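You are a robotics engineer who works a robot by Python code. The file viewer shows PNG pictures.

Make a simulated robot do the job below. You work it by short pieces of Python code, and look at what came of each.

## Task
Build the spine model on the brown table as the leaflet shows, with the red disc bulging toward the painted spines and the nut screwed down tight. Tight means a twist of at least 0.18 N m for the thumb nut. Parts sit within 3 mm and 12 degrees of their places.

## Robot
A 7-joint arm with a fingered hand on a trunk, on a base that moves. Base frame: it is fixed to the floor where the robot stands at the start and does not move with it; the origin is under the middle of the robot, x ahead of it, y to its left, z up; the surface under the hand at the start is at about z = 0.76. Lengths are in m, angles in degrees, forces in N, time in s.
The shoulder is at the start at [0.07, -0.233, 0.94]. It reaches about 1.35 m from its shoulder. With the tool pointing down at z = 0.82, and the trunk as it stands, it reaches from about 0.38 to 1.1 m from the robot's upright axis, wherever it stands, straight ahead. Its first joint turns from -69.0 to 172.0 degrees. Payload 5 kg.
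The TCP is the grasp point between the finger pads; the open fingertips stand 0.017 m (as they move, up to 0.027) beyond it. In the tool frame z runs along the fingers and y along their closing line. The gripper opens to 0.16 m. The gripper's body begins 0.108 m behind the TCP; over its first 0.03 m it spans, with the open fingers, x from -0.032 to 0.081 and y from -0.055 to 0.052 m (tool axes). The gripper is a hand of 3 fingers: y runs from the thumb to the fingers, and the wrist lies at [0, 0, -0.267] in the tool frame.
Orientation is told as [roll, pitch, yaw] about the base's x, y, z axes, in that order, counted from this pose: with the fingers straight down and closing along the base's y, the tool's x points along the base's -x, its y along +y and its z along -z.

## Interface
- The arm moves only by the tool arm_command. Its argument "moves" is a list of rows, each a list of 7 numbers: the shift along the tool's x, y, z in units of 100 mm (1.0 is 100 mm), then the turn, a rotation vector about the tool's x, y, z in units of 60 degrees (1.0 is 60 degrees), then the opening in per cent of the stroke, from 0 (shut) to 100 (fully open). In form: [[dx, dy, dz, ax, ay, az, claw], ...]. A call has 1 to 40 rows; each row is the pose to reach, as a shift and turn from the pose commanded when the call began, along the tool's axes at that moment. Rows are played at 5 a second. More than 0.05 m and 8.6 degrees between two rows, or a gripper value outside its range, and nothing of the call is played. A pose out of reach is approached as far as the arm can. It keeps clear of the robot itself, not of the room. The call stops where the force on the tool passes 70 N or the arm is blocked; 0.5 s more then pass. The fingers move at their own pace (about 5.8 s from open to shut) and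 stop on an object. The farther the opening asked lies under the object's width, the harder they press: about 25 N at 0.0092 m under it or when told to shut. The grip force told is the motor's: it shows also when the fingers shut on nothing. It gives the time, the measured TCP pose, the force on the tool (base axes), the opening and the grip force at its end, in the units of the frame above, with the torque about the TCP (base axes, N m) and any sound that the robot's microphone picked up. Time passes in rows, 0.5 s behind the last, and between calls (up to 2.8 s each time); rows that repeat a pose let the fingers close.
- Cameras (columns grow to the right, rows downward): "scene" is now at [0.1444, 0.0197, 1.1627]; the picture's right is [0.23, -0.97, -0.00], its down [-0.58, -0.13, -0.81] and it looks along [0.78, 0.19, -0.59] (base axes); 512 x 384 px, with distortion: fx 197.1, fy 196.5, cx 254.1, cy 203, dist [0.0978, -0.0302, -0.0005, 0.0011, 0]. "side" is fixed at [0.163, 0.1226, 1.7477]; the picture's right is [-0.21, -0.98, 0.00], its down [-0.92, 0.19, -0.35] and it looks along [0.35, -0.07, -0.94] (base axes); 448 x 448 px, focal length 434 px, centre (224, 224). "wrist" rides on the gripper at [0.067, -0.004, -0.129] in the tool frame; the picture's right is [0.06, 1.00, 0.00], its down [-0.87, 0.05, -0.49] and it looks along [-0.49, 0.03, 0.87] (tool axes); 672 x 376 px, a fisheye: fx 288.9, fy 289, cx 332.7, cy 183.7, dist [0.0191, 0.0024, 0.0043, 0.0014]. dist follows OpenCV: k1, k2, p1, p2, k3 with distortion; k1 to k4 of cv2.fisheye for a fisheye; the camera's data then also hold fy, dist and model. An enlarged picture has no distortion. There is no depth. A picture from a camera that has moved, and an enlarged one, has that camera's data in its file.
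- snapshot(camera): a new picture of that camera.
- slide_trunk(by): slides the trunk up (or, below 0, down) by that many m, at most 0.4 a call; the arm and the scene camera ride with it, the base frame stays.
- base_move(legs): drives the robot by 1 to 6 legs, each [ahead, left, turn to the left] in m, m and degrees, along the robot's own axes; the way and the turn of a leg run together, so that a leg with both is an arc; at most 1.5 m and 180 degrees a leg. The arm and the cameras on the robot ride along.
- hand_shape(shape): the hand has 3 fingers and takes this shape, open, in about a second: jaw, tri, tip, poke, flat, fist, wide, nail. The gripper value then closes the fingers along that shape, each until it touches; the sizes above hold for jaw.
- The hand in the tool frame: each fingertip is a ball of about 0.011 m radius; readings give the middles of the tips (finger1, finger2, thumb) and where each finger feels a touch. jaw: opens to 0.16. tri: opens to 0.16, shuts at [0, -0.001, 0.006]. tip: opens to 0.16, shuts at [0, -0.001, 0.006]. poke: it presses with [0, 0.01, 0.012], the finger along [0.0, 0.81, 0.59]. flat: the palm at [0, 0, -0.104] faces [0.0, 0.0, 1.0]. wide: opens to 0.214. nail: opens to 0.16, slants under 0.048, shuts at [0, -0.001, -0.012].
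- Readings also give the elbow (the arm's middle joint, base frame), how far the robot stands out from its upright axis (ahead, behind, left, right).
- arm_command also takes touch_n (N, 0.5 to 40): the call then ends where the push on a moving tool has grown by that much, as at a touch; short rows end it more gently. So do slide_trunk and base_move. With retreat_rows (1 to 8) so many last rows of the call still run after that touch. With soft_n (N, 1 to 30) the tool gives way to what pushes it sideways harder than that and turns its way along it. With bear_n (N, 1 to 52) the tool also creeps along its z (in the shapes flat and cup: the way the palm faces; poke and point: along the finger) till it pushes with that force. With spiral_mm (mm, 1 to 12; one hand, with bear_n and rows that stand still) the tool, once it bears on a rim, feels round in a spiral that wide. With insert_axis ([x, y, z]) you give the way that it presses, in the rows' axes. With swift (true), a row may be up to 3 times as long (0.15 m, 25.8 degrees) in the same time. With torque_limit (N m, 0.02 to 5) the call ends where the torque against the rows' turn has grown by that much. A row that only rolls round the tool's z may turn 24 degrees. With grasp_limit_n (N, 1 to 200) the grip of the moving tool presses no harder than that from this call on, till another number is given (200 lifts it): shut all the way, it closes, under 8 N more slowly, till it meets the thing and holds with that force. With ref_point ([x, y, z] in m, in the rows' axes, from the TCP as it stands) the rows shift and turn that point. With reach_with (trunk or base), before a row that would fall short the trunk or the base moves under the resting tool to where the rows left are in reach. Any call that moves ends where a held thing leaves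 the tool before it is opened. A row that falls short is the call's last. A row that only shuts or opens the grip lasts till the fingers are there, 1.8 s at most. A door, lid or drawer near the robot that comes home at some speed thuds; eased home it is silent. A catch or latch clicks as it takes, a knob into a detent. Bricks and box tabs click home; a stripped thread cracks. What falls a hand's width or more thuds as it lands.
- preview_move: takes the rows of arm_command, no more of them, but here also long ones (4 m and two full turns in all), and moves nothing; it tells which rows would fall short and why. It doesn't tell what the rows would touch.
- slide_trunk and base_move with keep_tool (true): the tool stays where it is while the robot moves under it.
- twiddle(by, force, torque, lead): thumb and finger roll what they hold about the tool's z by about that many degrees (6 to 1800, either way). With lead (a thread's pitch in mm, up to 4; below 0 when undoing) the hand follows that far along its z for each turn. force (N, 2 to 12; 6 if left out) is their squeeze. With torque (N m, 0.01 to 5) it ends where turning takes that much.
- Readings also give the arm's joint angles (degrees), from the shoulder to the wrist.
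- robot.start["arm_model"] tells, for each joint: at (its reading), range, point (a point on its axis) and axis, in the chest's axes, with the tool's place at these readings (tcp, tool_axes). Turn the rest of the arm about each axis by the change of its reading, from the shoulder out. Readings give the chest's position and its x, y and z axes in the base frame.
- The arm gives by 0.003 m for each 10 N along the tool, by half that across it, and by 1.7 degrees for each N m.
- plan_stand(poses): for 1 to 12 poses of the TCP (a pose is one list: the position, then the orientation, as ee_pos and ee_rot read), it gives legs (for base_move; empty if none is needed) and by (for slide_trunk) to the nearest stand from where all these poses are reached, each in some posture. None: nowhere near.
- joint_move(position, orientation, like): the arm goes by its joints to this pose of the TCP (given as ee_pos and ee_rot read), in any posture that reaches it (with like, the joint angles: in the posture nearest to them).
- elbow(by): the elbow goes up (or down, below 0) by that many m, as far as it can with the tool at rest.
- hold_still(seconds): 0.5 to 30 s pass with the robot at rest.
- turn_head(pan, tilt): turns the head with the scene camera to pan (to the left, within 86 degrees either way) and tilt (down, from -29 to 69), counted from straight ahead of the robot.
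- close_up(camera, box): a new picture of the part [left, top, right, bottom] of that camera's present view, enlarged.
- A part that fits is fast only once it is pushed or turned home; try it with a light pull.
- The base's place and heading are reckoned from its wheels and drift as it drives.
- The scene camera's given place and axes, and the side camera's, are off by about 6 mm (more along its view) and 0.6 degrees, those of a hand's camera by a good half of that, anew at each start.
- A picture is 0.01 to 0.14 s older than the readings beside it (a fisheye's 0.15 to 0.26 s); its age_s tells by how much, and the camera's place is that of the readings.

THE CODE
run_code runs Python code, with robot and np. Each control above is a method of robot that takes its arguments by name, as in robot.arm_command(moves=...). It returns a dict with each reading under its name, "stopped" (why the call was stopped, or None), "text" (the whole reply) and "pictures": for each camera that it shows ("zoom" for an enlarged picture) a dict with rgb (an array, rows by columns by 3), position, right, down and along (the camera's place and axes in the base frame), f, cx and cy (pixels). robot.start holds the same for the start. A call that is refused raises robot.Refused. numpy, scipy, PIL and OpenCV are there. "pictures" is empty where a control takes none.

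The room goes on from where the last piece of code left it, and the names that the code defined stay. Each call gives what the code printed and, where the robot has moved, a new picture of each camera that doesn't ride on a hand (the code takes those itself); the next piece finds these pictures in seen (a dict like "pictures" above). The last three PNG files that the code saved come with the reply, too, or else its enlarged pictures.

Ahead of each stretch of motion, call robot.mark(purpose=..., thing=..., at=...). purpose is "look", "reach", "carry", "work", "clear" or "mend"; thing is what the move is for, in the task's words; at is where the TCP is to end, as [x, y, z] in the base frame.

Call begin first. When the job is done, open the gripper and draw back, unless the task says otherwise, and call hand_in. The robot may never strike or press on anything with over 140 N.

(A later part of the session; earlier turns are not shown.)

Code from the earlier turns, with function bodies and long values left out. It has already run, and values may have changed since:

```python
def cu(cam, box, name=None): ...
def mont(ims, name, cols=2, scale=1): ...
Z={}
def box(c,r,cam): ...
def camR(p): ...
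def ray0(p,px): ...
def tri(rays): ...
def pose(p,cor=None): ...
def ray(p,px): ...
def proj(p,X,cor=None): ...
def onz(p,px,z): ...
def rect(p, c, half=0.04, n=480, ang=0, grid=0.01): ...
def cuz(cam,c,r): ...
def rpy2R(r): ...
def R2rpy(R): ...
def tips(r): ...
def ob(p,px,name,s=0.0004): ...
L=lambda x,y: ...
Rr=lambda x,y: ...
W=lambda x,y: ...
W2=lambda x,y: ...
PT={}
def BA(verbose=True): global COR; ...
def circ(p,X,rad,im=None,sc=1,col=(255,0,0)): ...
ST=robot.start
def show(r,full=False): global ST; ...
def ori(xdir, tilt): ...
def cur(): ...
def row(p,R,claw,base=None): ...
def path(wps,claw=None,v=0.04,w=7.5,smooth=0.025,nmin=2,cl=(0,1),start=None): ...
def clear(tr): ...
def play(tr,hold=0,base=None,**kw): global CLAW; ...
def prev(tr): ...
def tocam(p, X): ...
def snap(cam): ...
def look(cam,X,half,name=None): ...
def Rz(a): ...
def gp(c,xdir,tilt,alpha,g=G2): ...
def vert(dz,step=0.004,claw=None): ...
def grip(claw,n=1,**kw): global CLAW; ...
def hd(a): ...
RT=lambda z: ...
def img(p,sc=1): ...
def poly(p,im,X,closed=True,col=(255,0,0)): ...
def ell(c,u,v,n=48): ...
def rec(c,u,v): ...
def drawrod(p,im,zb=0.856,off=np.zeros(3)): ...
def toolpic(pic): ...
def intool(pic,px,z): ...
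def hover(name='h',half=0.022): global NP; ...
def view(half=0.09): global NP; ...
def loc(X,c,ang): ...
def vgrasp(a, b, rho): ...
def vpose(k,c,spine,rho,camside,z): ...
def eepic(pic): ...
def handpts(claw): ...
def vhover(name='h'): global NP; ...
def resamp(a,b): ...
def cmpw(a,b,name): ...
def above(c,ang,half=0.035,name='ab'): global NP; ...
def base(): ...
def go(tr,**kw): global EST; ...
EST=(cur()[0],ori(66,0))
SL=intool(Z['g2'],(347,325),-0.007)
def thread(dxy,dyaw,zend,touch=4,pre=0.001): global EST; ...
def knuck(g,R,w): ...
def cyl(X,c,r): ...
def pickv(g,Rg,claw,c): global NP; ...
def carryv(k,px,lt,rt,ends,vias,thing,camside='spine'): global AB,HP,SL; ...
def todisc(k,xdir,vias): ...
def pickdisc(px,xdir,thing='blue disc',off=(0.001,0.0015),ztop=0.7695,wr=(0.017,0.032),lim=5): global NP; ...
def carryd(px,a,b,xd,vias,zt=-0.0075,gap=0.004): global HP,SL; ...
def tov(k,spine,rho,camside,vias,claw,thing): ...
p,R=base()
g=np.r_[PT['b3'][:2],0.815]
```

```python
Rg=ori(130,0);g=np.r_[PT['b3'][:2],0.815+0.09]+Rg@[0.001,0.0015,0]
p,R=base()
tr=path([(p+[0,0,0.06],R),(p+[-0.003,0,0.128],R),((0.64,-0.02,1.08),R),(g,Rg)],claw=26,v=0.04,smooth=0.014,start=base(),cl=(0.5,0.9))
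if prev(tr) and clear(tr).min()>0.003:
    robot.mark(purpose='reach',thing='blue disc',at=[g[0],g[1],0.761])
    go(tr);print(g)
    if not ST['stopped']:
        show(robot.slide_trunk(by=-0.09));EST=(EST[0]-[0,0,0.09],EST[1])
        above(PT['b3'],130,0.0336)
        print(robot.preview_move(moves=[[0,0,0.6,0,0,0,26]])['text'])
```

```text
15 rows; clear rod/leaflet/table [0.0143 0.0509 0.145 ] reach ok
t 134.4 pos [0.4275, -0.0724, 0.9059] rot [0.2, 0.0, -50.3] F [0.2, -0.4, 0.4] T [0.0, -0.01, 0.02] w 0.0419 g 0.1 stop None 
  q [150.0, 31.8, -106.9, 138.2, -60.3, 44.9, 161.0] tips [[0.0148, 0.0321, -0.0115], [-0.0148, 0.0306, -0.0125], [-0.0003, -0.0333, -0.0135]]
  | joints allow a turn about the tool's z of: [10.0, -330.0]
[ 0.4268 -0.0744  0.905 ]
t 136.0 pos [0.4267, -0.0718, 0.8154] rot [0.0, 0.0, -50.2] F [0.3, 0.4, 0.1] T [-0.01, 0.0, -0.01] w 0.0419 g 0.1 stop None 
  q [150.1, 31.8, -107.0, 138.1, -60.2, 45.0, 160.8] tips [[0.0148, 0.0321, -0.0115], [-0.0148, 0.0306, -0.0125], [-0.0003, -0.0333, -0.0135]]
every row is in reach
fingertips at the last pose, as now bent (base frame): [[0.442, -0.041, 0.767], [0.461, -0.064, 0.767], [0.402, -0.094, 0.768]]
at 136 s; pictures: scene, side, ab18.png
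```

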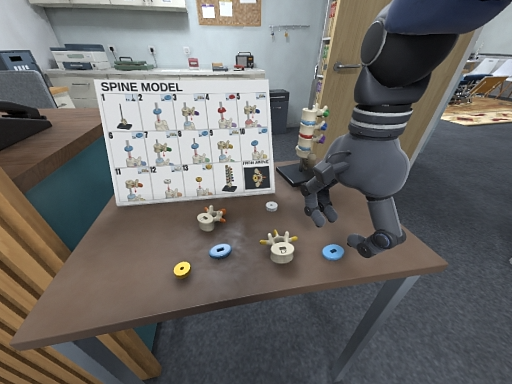

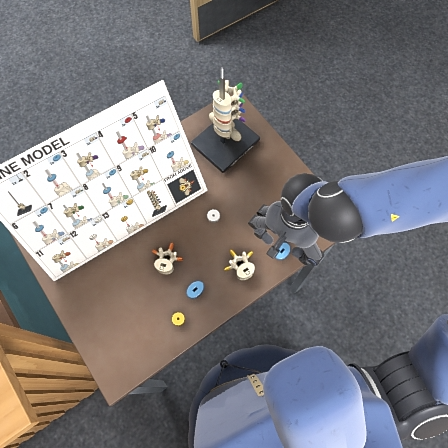

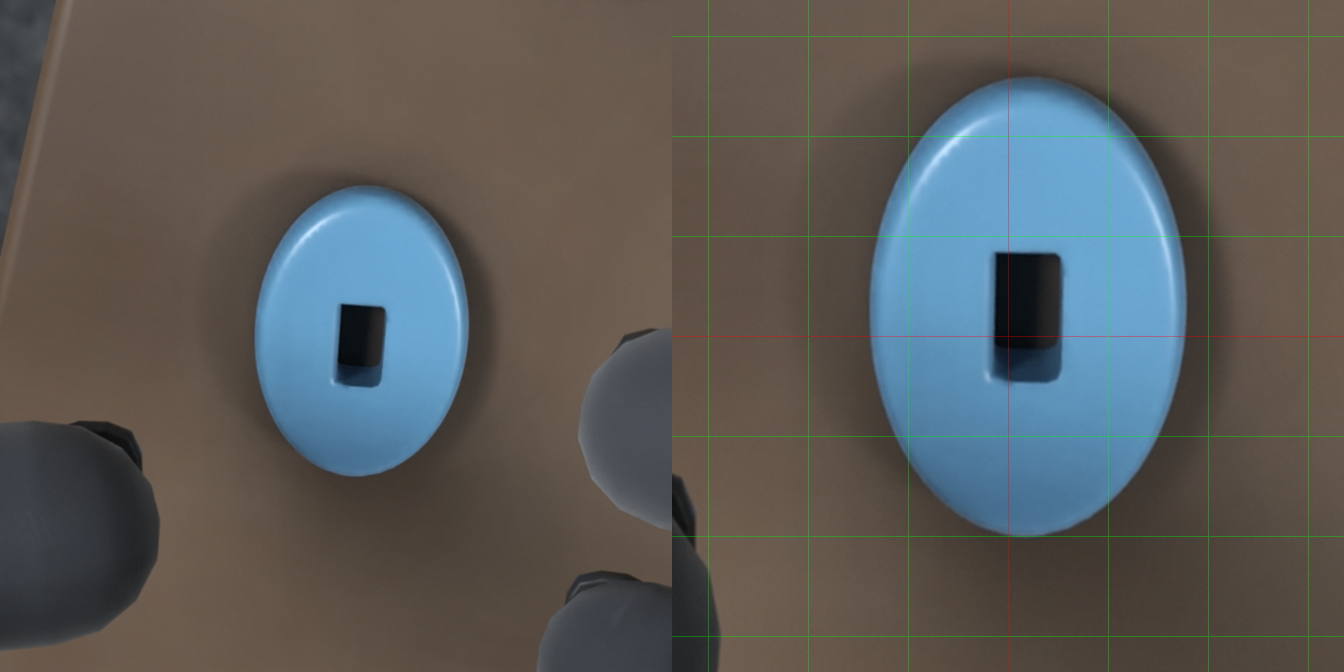

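```python
ZS=0.961
pickdisc((361,346),129.7)
```

```text
target [ 0.4274 -0.072   0.7695]
t 137.5 pos [0.4255, -0.0722, 0.7624] rot [0.0, 0.1, -50.2] F [0.6, -0.4, 0.2] T [-0.01, -0.01, 0.01] w 0.0419 g 0.0 stop None 
  q [145.9, 30.7, -108.5, 141.2, -58.3, 38.3, 163.6] tips [[0.0148, 0.0321, -0.0115], [-0.0148, 0.0306, -0.0125], [-0.0003, -0.0333, -0.0135]]
  | joints allow a turn about the tool's z of: [0.0, -330.0]
t 138.5 pos [0.4272, -0.0718, 0.7601] rot [0.0, 0.1, -50.2] F [-0.2, 0.6, 0.1] T [0.02, 0.0, 0.0] w 0.0419 g 0.0 stop None 
  q [145.6, 30.6, -108.6, 141.3, -58.3, 37.9, 163.7] tips [[0.0148, 0.0321, -0.0115], [-0.0148, 0.0306, -0.0125], [-0.0003, -0.0333, -0.0135]]
  | mean force: [0.02, -0.14, -0.01]
  | joints allow a turn about the tool's z of: [0.0, -330.0]
t 140.9 pos [0.4264, -0.0719, 0.7598] rot [0.1, 0.1, -50.2] F [0.9, 0.3, 2.1] T [-0.01, 0.01, -0.02] w 0.0236 g 5.4 stop None 
  q [145.6, 30.7, -108.5, 141.4, -58.3, 37.8, 163.8] tips [[0.0151, 0.0204, -0.0119], [-0.0157, 0.0217, -0.0116], [-0.0002, -0.0251, -0.0148]]
  | mean force: [0.28, -0.27, 3.15]
  | touch: [[0.0099, 0.0132, -0.0049], [-0.0124, 0.014, -0.0089], [-0.0014, -0.0168, -0.0089]]
  | joints allow a turn about the tool's z of: [0.0, -330.0]
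t 142.2 pos [0.4275, -0.0717, 0.791] rot [0.0, 0.1, -50.2] F [1.1, 0.2, -0.7] T [-0.04, 0.03, 0.02] w 0.0217 g 5.3 stop None 
  q [147.7, 31.5, -107.1, 139.6, -59.8, 41.9, 162.2] tips [[0.015, 0.0188, -0.0121], [-0.014, 0.0208, -0.0119], [0.0005, -0.0238, -0.0127]]
  | touch: [[0.0099, 0.0114, -0.0013], [-0.0111, 0.0138, -0.0038], [-0.0026, -0.017, -0.0028]]
  | joints allow a turn about the tool's z of: [10.0, -330.0]
at 142 s; pictures: scene, side, g19.png
```

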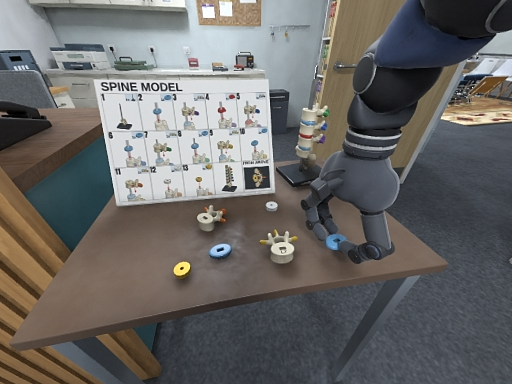

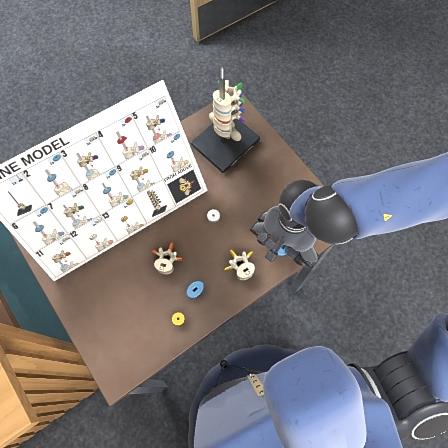

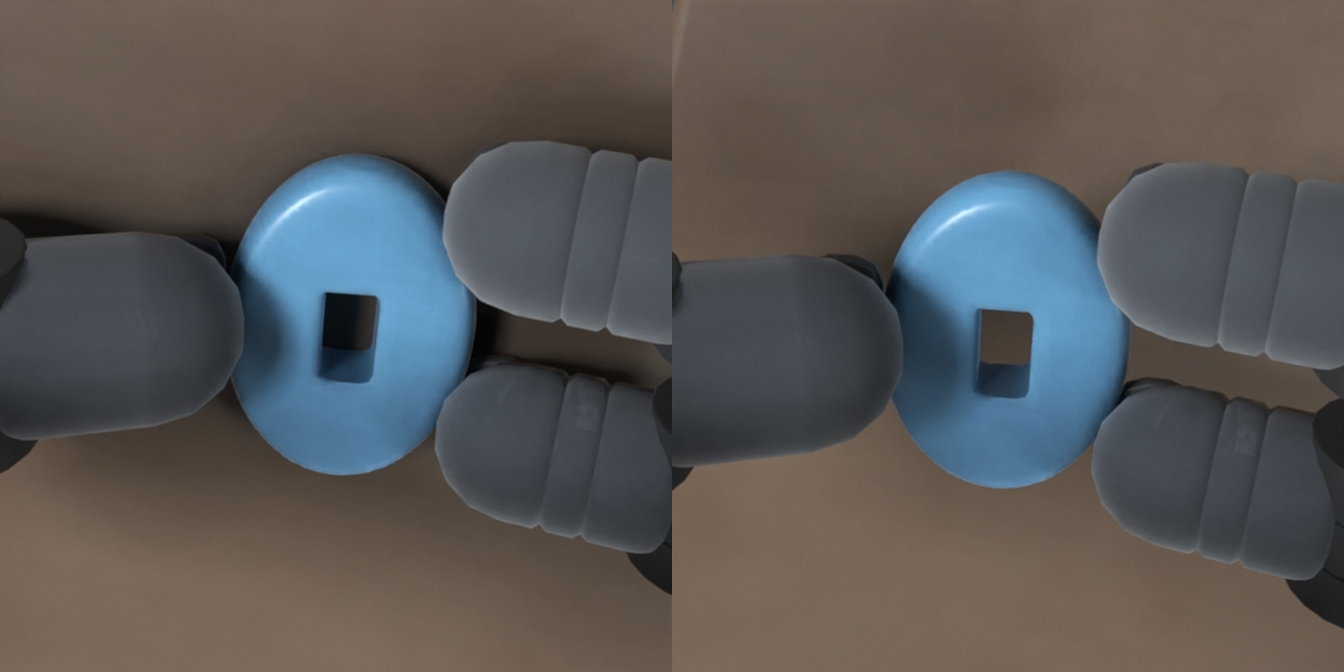

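```python
p,R=base()
carryd((332,354),(334,310),(330,397),213,[(p+[0.02,0,0.06],0.1),((0.63,-0.03,1.08),0.9)],zt=-0.007,gap=0.005)
```

```text
[-0.0036 -0.0015 -0.007 ] 0.7346408340896646
16 rows; clear rod/leaflet/table [0.0101 0.088  0.0429] reach ok
t 145.8 pos [0.736, 0.0026, 1.0602] rot [0.0, 0.3, 32.1] F [0.6, 0.1, -0.5] T [-0.02, 0.07, -0.02] w 0.0218 g 5.4 stop None 
  q [157.7, -1.0, -141.9, 77.2, -67.1, 76.0, 27.5] tips [[0.015, 0.0188, -0.0121], [-0.014, 0.0208, -0.0119], [0.0005, -0.0238, -0.0127]]
  | touch: [[0.0091, 0.012, -0.0022], [-0.0101, 0.0136, -0.0044], [-0.0028, -0.017, -0.0025]]
  | joints allow a turn about the tool's z of: [150.0, -210.0]
[0.7355 0.0009 1.0629]
at 146 s; pictures: scene, side, h20.png, hd20.png
```

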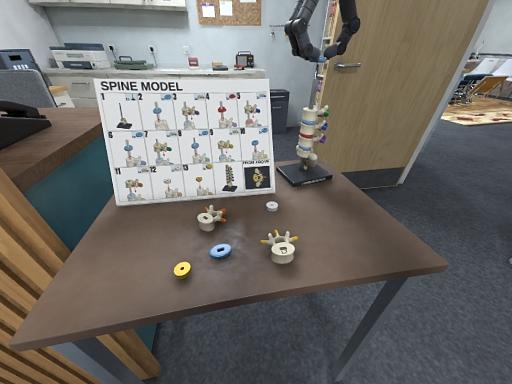

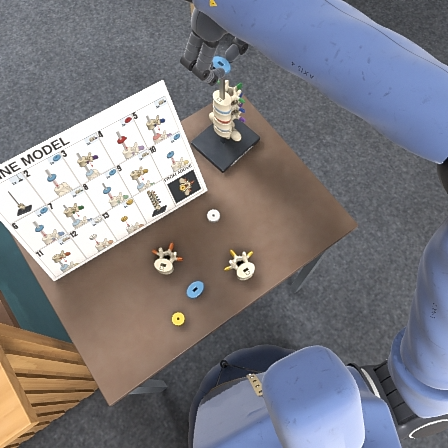

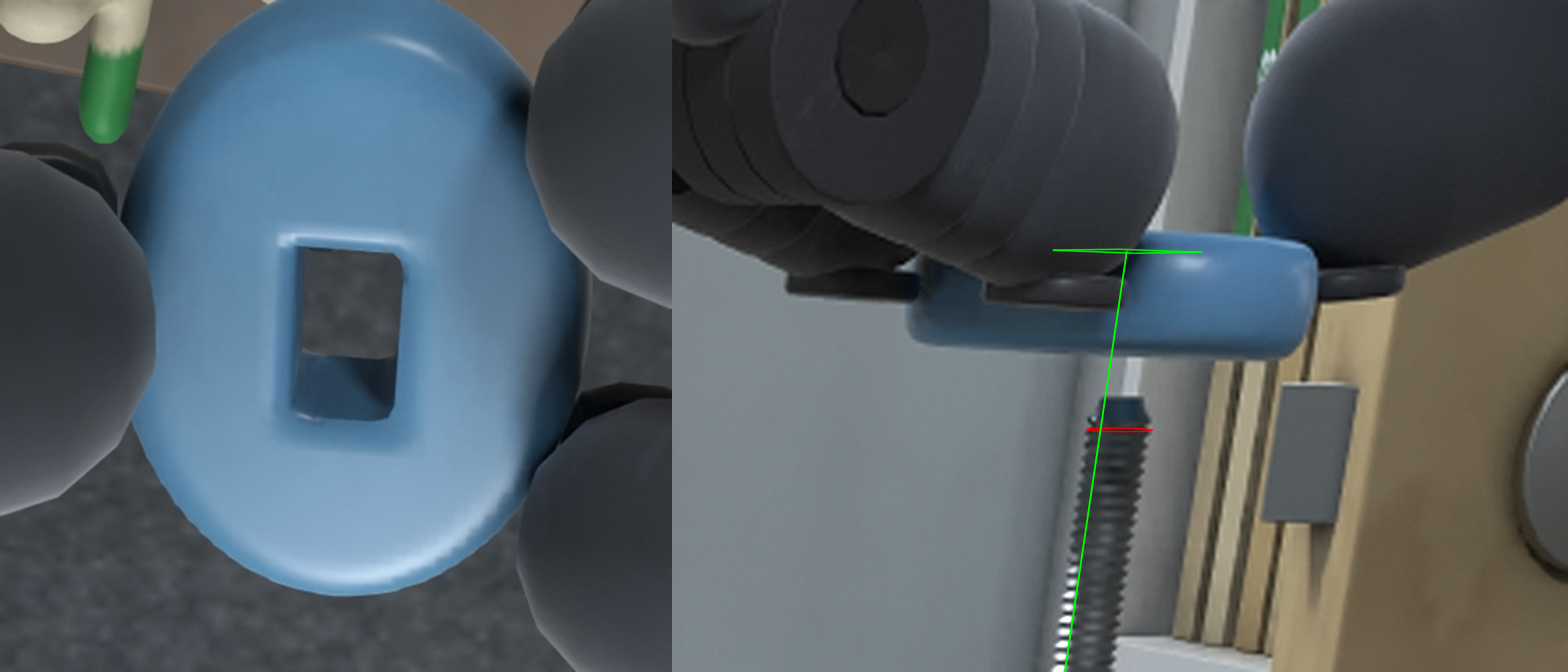

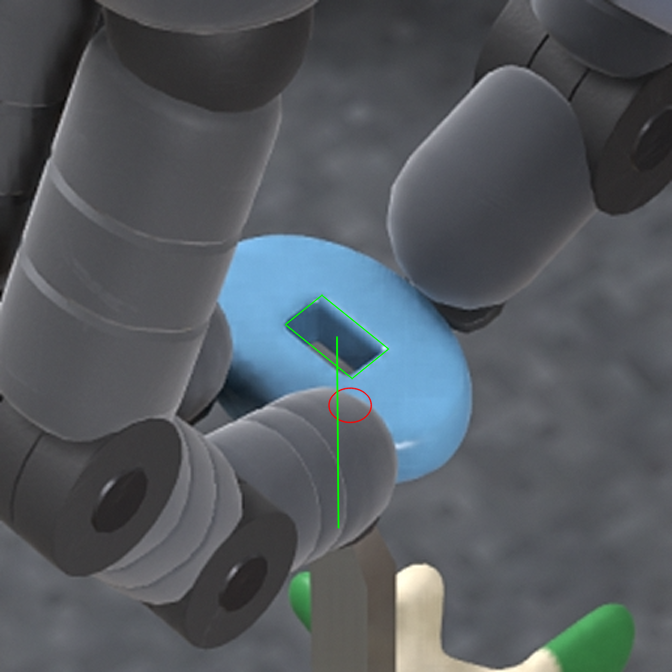

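```python
a=look('wrist',RT(1.0),0.04,'hw2');e=eepic(a)
b=look('scene',RT(0.96),0.03)
mont([img(a),drawrod(e,img(a),0.961),drawrod(b,img(b,1.3),0.961)],'c11.png',cols=2)
p,R=cur();d=p+R@SL-RT(0);print(d@hd(33),d@hd(303))
```

```text
0.0013815282858472163 -0.0011520958497772413
at 146 s; pictures: c11.png
```

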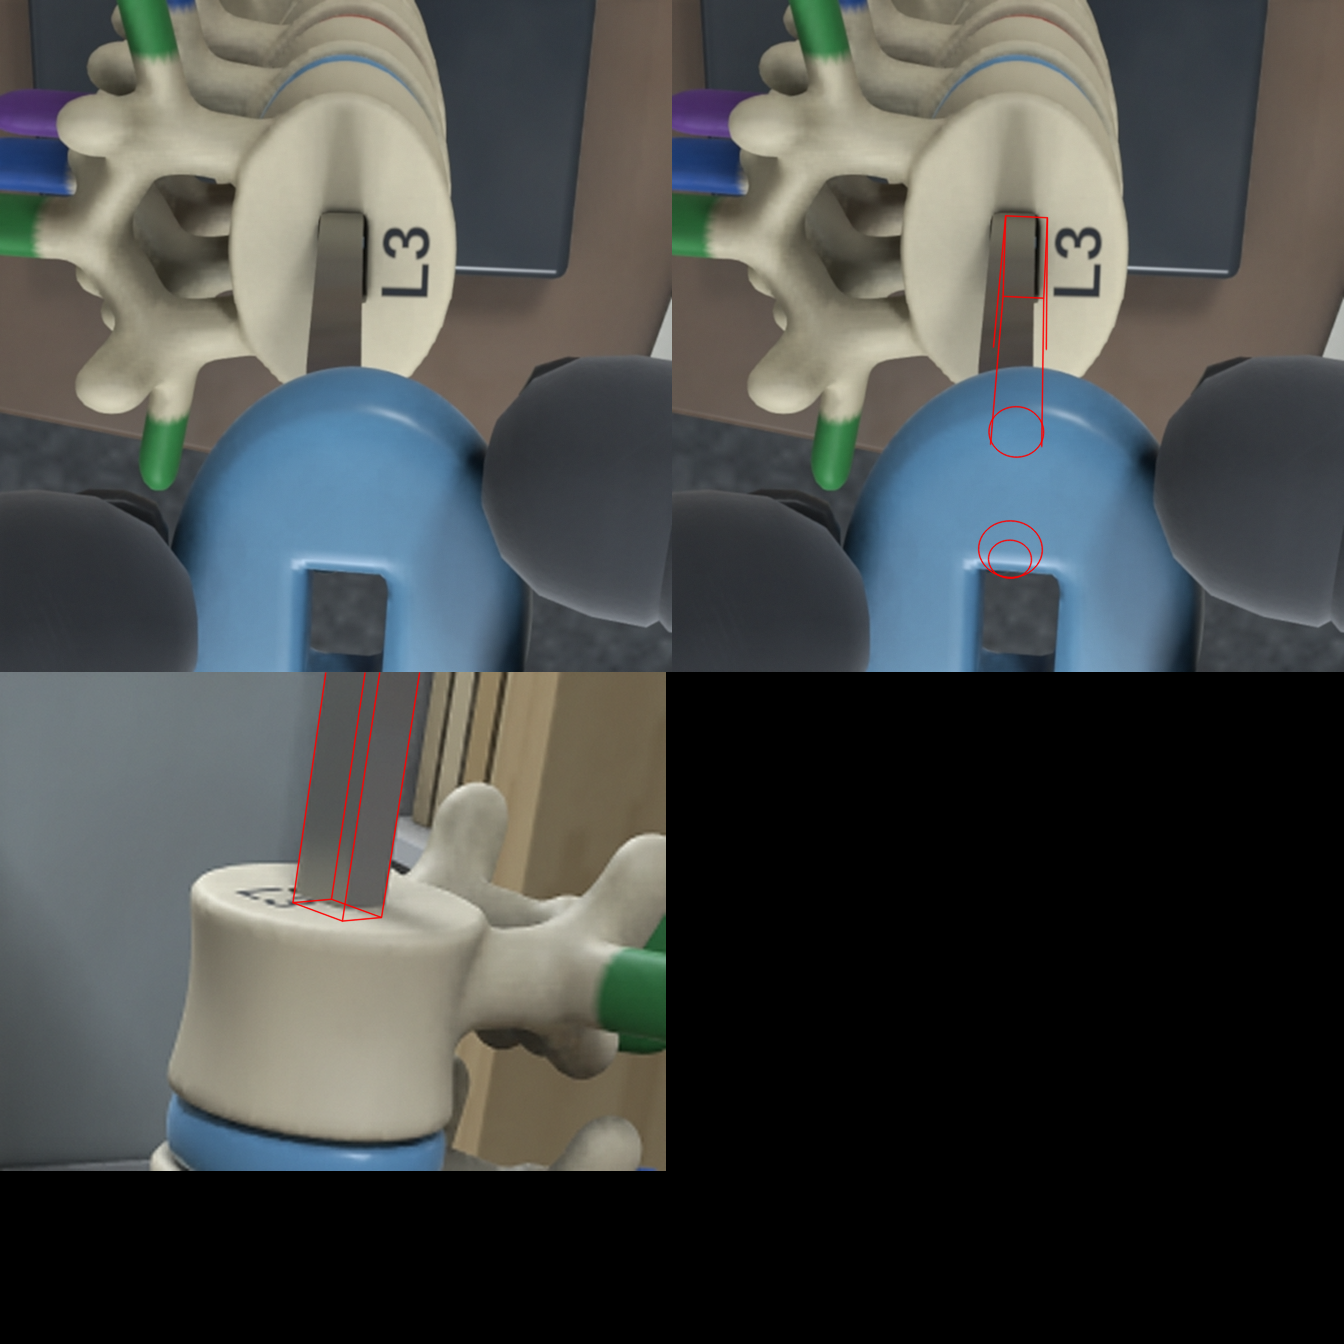

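```python
thread(-0.0015*hd(33)+0.0022*hd(303),0,0.966,touch=6)
if abs(ST['ee_pos'][2]-0.966)<0.004:
    robot.mark(purpose='clear',thing='blue disc',at=list(cur()[0]+[0,0,0.04]+0.07*hd(213)))
    grip(22,1)
    a=look('scene',RT(0.96),0.06);b=look('side',PT['yellow'],0.07)
    mont([img(a,1.5),rect(b,PT['yellow'],0.06,576,22)],'c12.png',cols=2)
else: view(0.11)
```

```text
t 150.4 pos [0.7349, -0.0011, 0.9664] rot [0.0, -0.1, 32.3] F [-1.5, 2.3, 1.6] T [-0.01, -0.02, 0.0] w 0.0213 g 5.2 stop None 
  q [150.3, 8.0, -129.6, 86.8, -69.0, 60.4, 36.1] tips [[0.015, 0.0188, -0.0121], [-0.0151, 0.022, -0.0113], [0.0004, -0.0242, -0.0118]]
  | touch: [[0.0098, 0.0118, -0.0017], [-0.0099, 0.015, -0.003], [-0.0045, -0.0152, -0.0021]]
  | joints allow a turn about the tool's z of: [140.0, -220.0]
t 151.6 pos [0.7368, -0.0026, 0.9668] rot [0.0, -0.1, 32.2] F [0.6, -0.2, 0.1] T [0.04, 0.0, 0.01] w 0.0326 g 0.0 stop None 
  q [150.3, 8.1, -129.6, 86.8, -69.0, 60.4, 36.1] tips [[0.0149, 0.0273, -0.0114], [-0.0154, 0.028, -0.0123], [-0.0001, -0.0293, -0.0128]]
  | mean force: [-0.72, 1.16, -0.01]
  | joints allow a turn about the tool's z of: [140.0, -220.0]
at 152 s; pictures: scene, side, c12.png
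```

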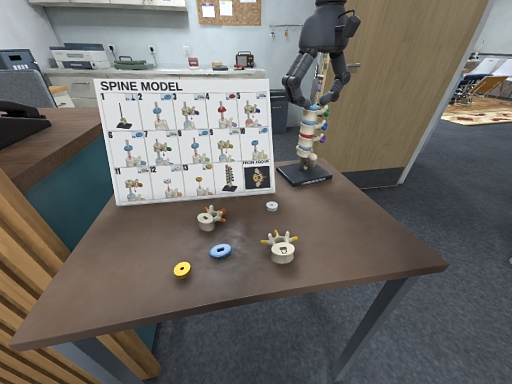

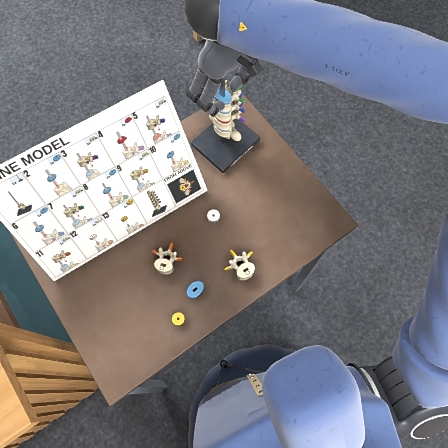

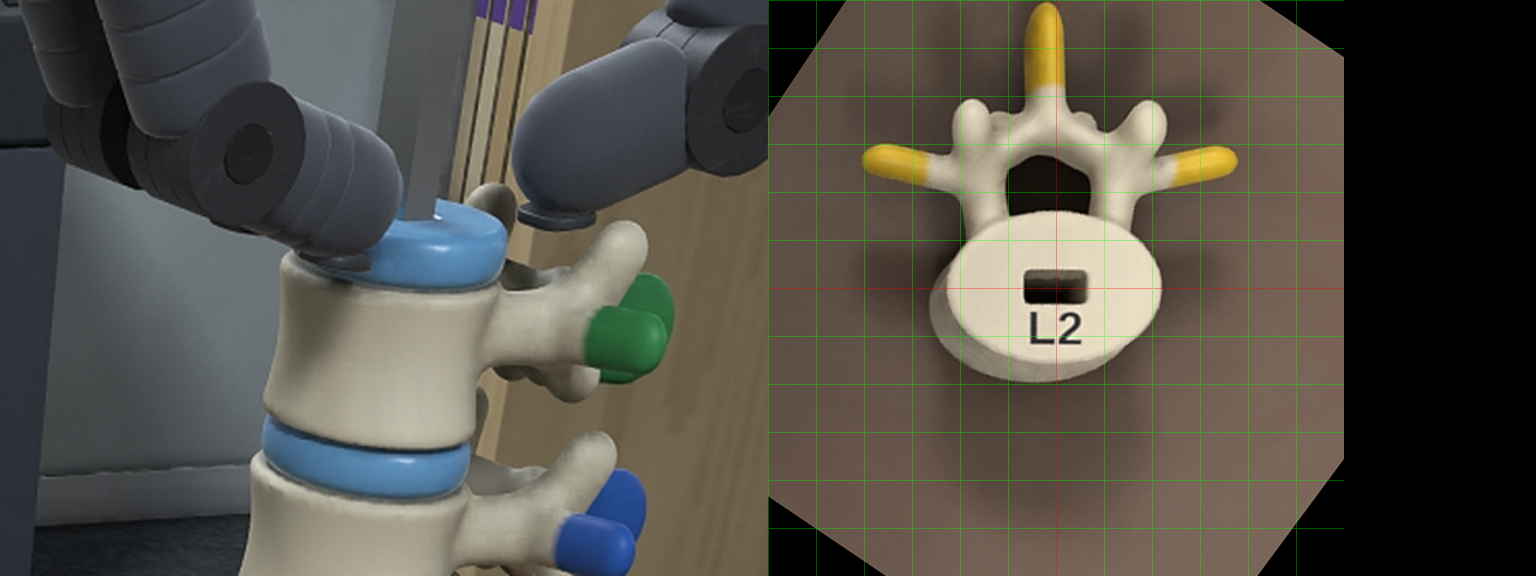

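```python
p,R=base()
tov('yellow',22,13,'front',[(p+[0,0,0.045],0),(p+0.09*hd(208)+[0,0,0.05],0),((0.52,-0.01,0.95),0.6)],29,'yellow vertebra')
print(robot.preview_move(moves=[[0,0,0.62,0,0,0,26]])['text'])
```

```text
14 rows; clear rod/leaflet/table [0.0103 0.0505 0.065 ] reach ok
t 154.9 pos [0.3963, 0.0188, 0.828] rot [-0.1, 0.1, 35.1] F [-1.0, 0.5, -0.7] T [-0.04, 0.01, -0.02] w 0.0469 g 0.1 stop None 
  q [149.0, 22.5, -100.6, 135.0, -55.4, 46.1, 86.9] tips [[0.0157, 0.0327, -0.0106], [-0.0152, 0.0345, -0.0113], [0.0004, -0.0349, -0.013]]
  | joints allow a turn about the tool's z of: [80.0, -260.0]
[0.3981 0.0192 0.825 ]
every row is in reach
fingertips at the last pose, as now bent (base frame): [[0.367, 0.037, 0.774], [0.391, 0.055, 0.774], [0.418, -0.01, 0.776]]
at 155 s; pictures: scene, side, ab21.png
```

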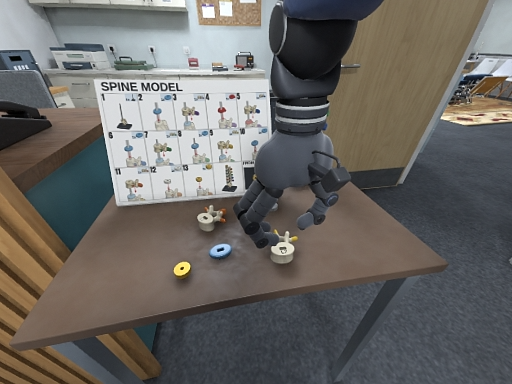

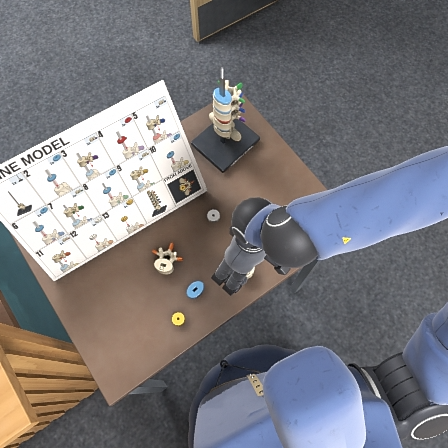

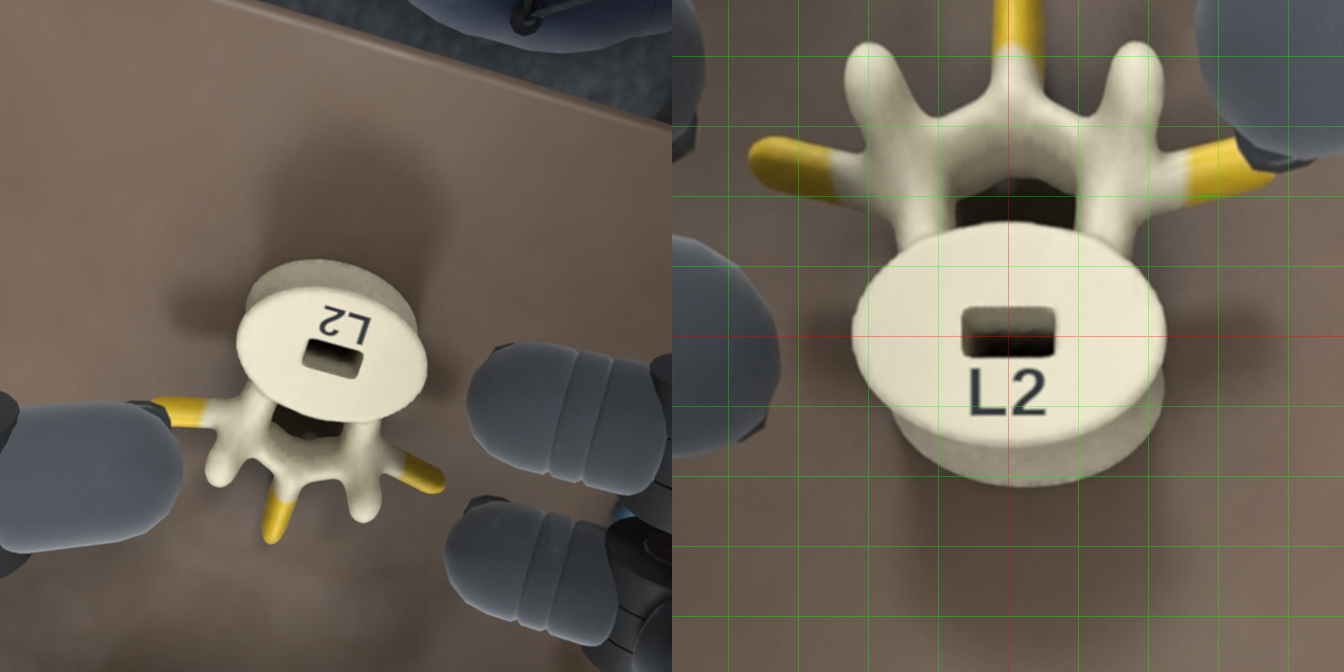

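```python
c=onz(eepic(Z['ab']),(333,359),0.7865)+0.002*hd(202);print(c,PT['yellow'])
g,Rg=vpose('yellow',c,22,13,'front',0.766)
pickv(g,Rg,29,c)
```

```text
[0.3939 0.0199 0.7865] [0.3949 0.02   0.7876]
t 156.6 pos [0.3964, 0.0202, 0.7656] rot [0.0, 0.1, 35.1] F [0.1, -0.3, 0.0] T [-0.01, -0.01, 0.0] w 0.0469 g 0.3 stop None 
  q [144.8, 20.6, -102.9, 138.6, -53.2, 38.3, 89.8] tips [[0.0157, 0.0327, -0.0106], [-0.0152, 0.0345, -0.0113], [0.0004, -0.0349, -0.013]]
  | joints allow a turn about the tool's z of: [80.0, -260.0]
[0.3971 0.0191 0.766 ]
t 157.8 pos [0.3965, 0.02, 0.7656] rot [0.0, 0.1, 35.1] F [1.1, -0.4, 0.3] T [0.0, -0.02, -0.01] w 0.0333 g 6.7 stop None 
  q [144.8, 20.7, -102.9, 138.6, -53.2, 38.3, 89.8] tips [[0.0152, 0.0251, -0.0107], [-0.0146, 0.0277, -0.0125], [0.0002, -0.0309, -0.0126]]
  | mean force: [-0.1, 0.02, 0.28]
  | touch: [[0.0088, 0.0183, -0.0094], [-0.0096, 0.0211, -0.0124], [0.0001, -0.0207, -0.0132]]
  | joints allow a turn about the tool's z of: [80.0, -260.0]
at 158 s; pictures: scene, side, g22.png
```

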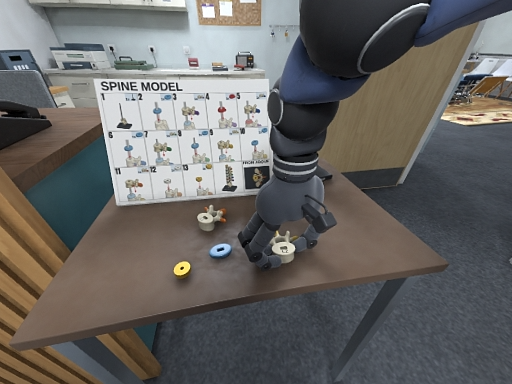

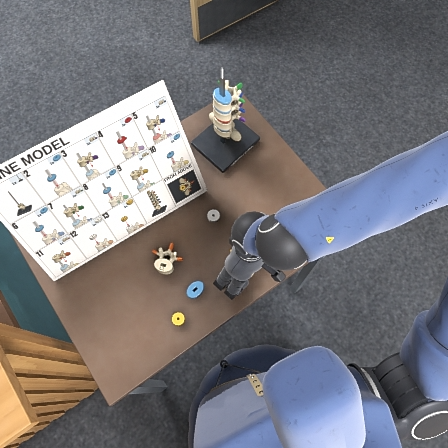

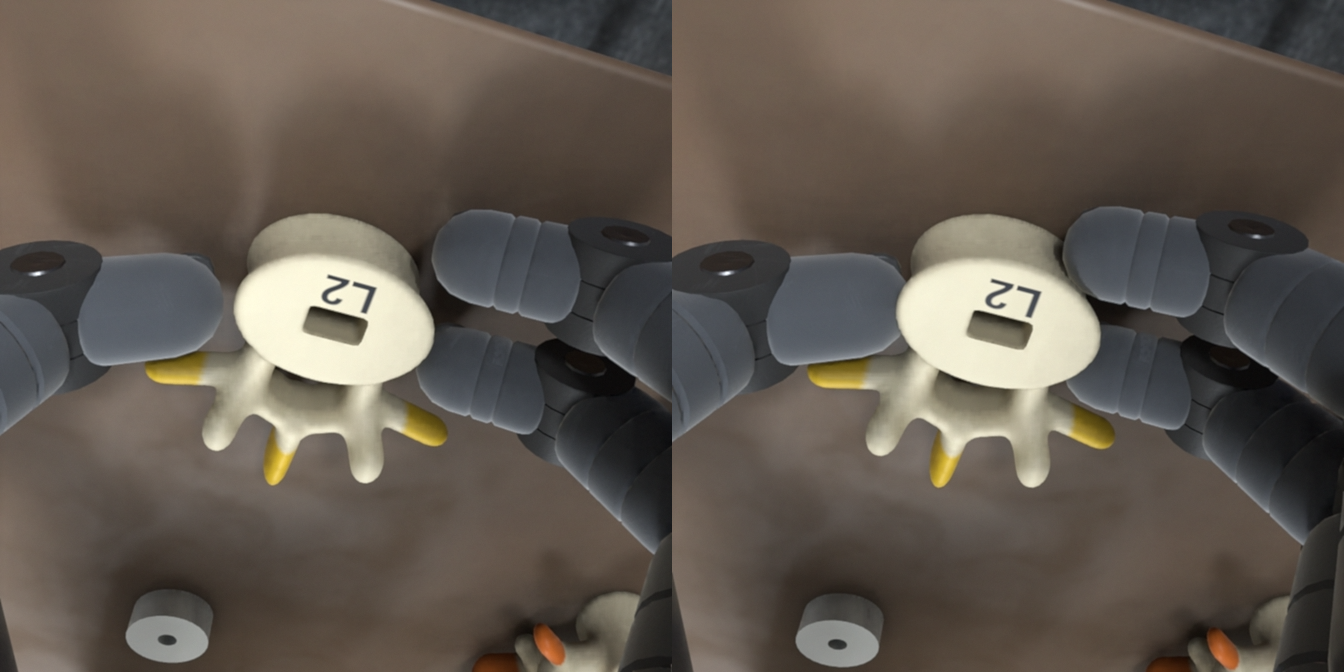

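```python
ZS=0.9715
carryv('yellow',(328,330),(136,373),(442,440),((225,307),(427,350)),[((0.52,0.0,0.99),0.45),((0.63,0.0,1.085),0.9)],'yellow vertebra','front')
```

```text
[ 0.      0.0007 -0.0224] -0.02331603171284666 -12.417593991206644
17 rows; clear rod/leaflet/table [0.014  0.0861 0.0181] reach ok
t 161.7 pos [0.7395, -0.001, 1.0639] rot [0.3, 0.1, -44.5] F [0.1, -0.5, 0.1] T [0.03, 0.0, -0.02] w 0.0318 g 7.0 stop None 
  q [156.6, -0.4, -140.5, 75.6, -72.4, 74.9, 99.8] tips [[0.0153, 0.0244, -0.0114], [-0.0151, 0.028, -0.0104], [-0.0004, -0.0297, -0.0125]]
  | touch: [[0.0092, 0.018, -0.0065], [-0.0099, 0.0219, -0.0089], [-0.0001, -0.0212, -0.0132]]
  | joints allow a turn about the tool's z of: [80.0, -280.0]
[0.7388 0.0011 1.0666]
at 162 s; pictures: scene, side, hw23.png, hs23.png
```

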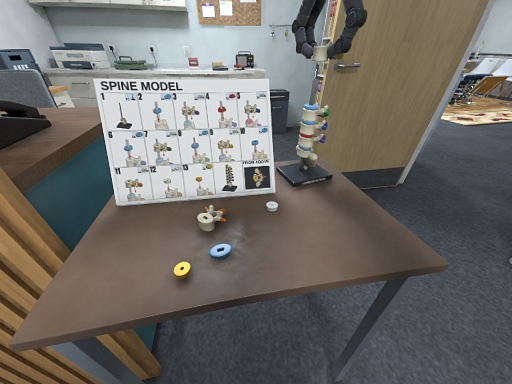

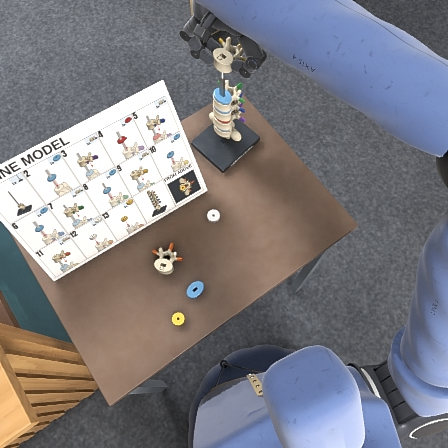

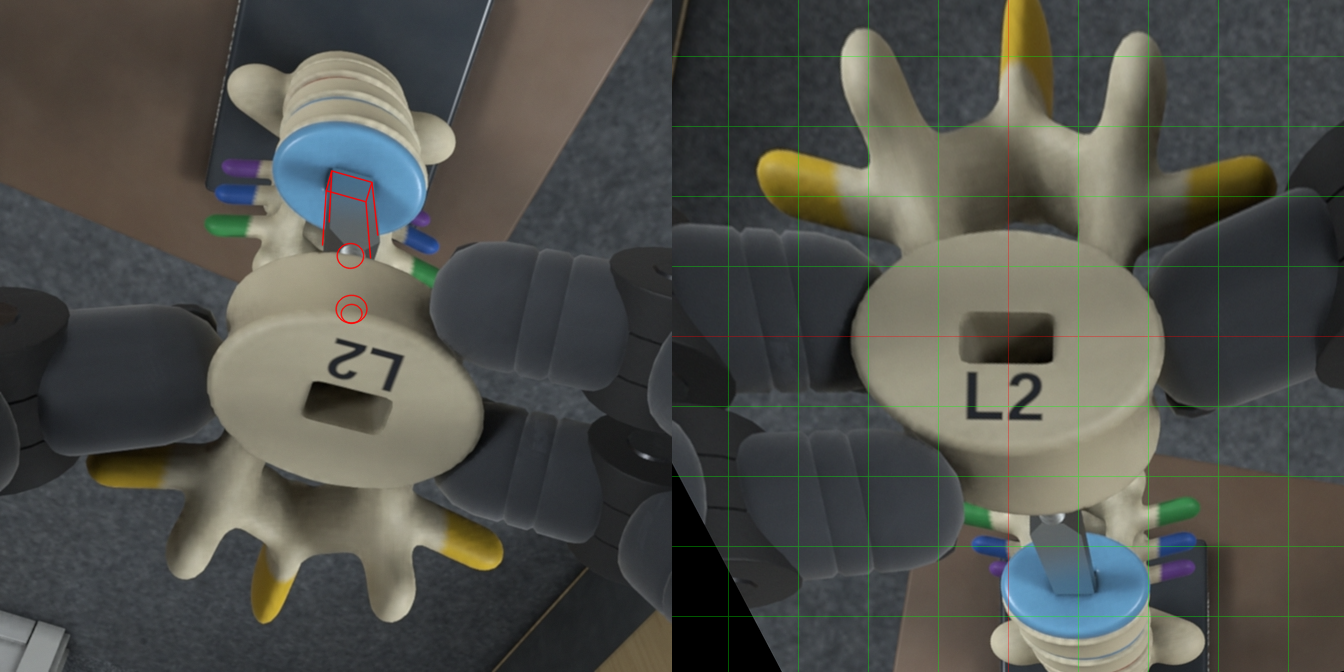

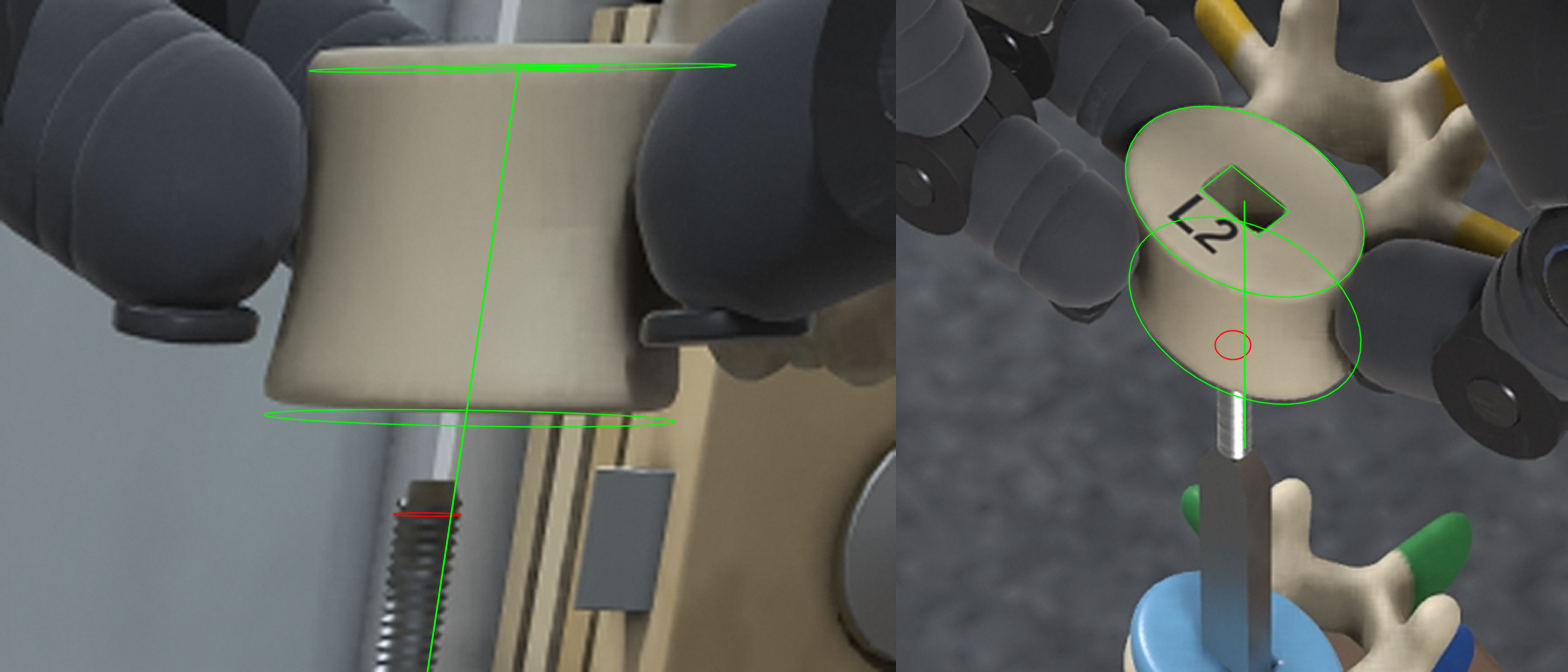

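```python
thread(np.array([-0.0007,0.0021,0]),0.7,0.975,touch=6)
if abs(ST['ee_pos'][2]-0.975)<0.004:
    robot.mark(purpose='clear',thing='yellow vertebra',at=list(cur()[0]+[0,0,0.11]))
    grip(30,1)
    a=look('scene',RT(0.97),0.06);b=look('side',PT['b4'],0.04)
    mont([img(a,1.5),rect(b,PT['b4'],0.036,576,32)],'c13.png',cols=2)
else: view(0.11)
```

```text
t 163.2 pos [0.7385, 0.0031, 1.059] rot [0.4, 0.2, -43.9] F [-0.2, 0.3, -0.2] T [0.04, -0.02, -0.04] w 0.0321 g 8.9 stop stopped in row 5: the force on the tool changed by as much as was asked; the commanded pose now lies on the row's line, as far along as the tool got 
  q [156.1, 0.3, -139.0, 76.3, -72.5, 73.6, 100.4] tips [[0.0146, 0.0236, -0.0113], [-0.0148, 0.028, -0.0114], [-0.0004, -0.0297, -0.0125]]
  | touch: [[0.0084, 0.018, -0.007], [-0.0092, 0.0216, -0.0082], [-0.0005, -0.0216, -0.0128]]
  | joints allow a turn about the tool's z of: [80.0, -290.0]
  | stopped in row 5: the force on the tool changed by as much as was asked; the commanded pose now lies on the row's line, as far along as the tool got
at 163 s; pictures: scene, side, v24.png
```

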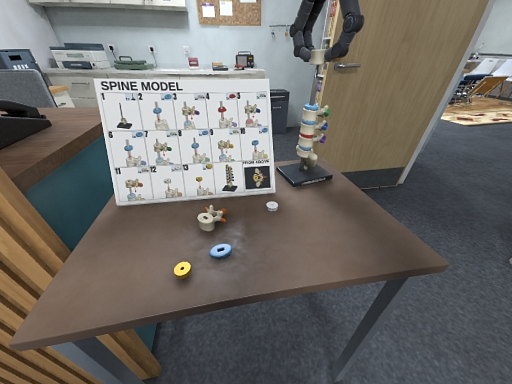

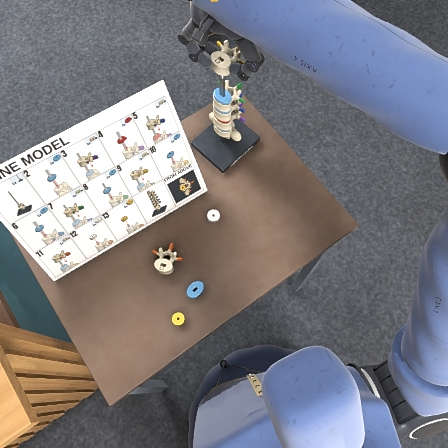

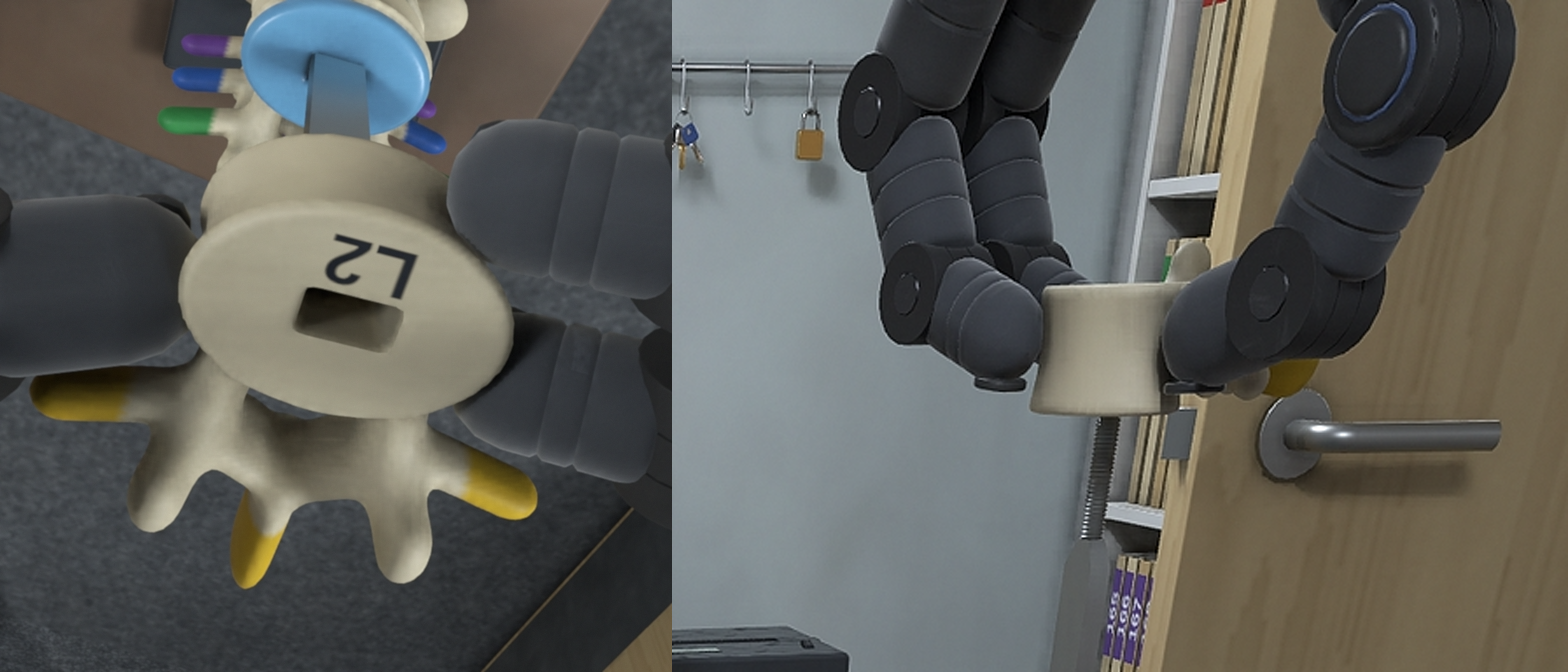

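```python
vhover()
```

```text
at 163 s; pictures: hw25.png, hs25.png
```

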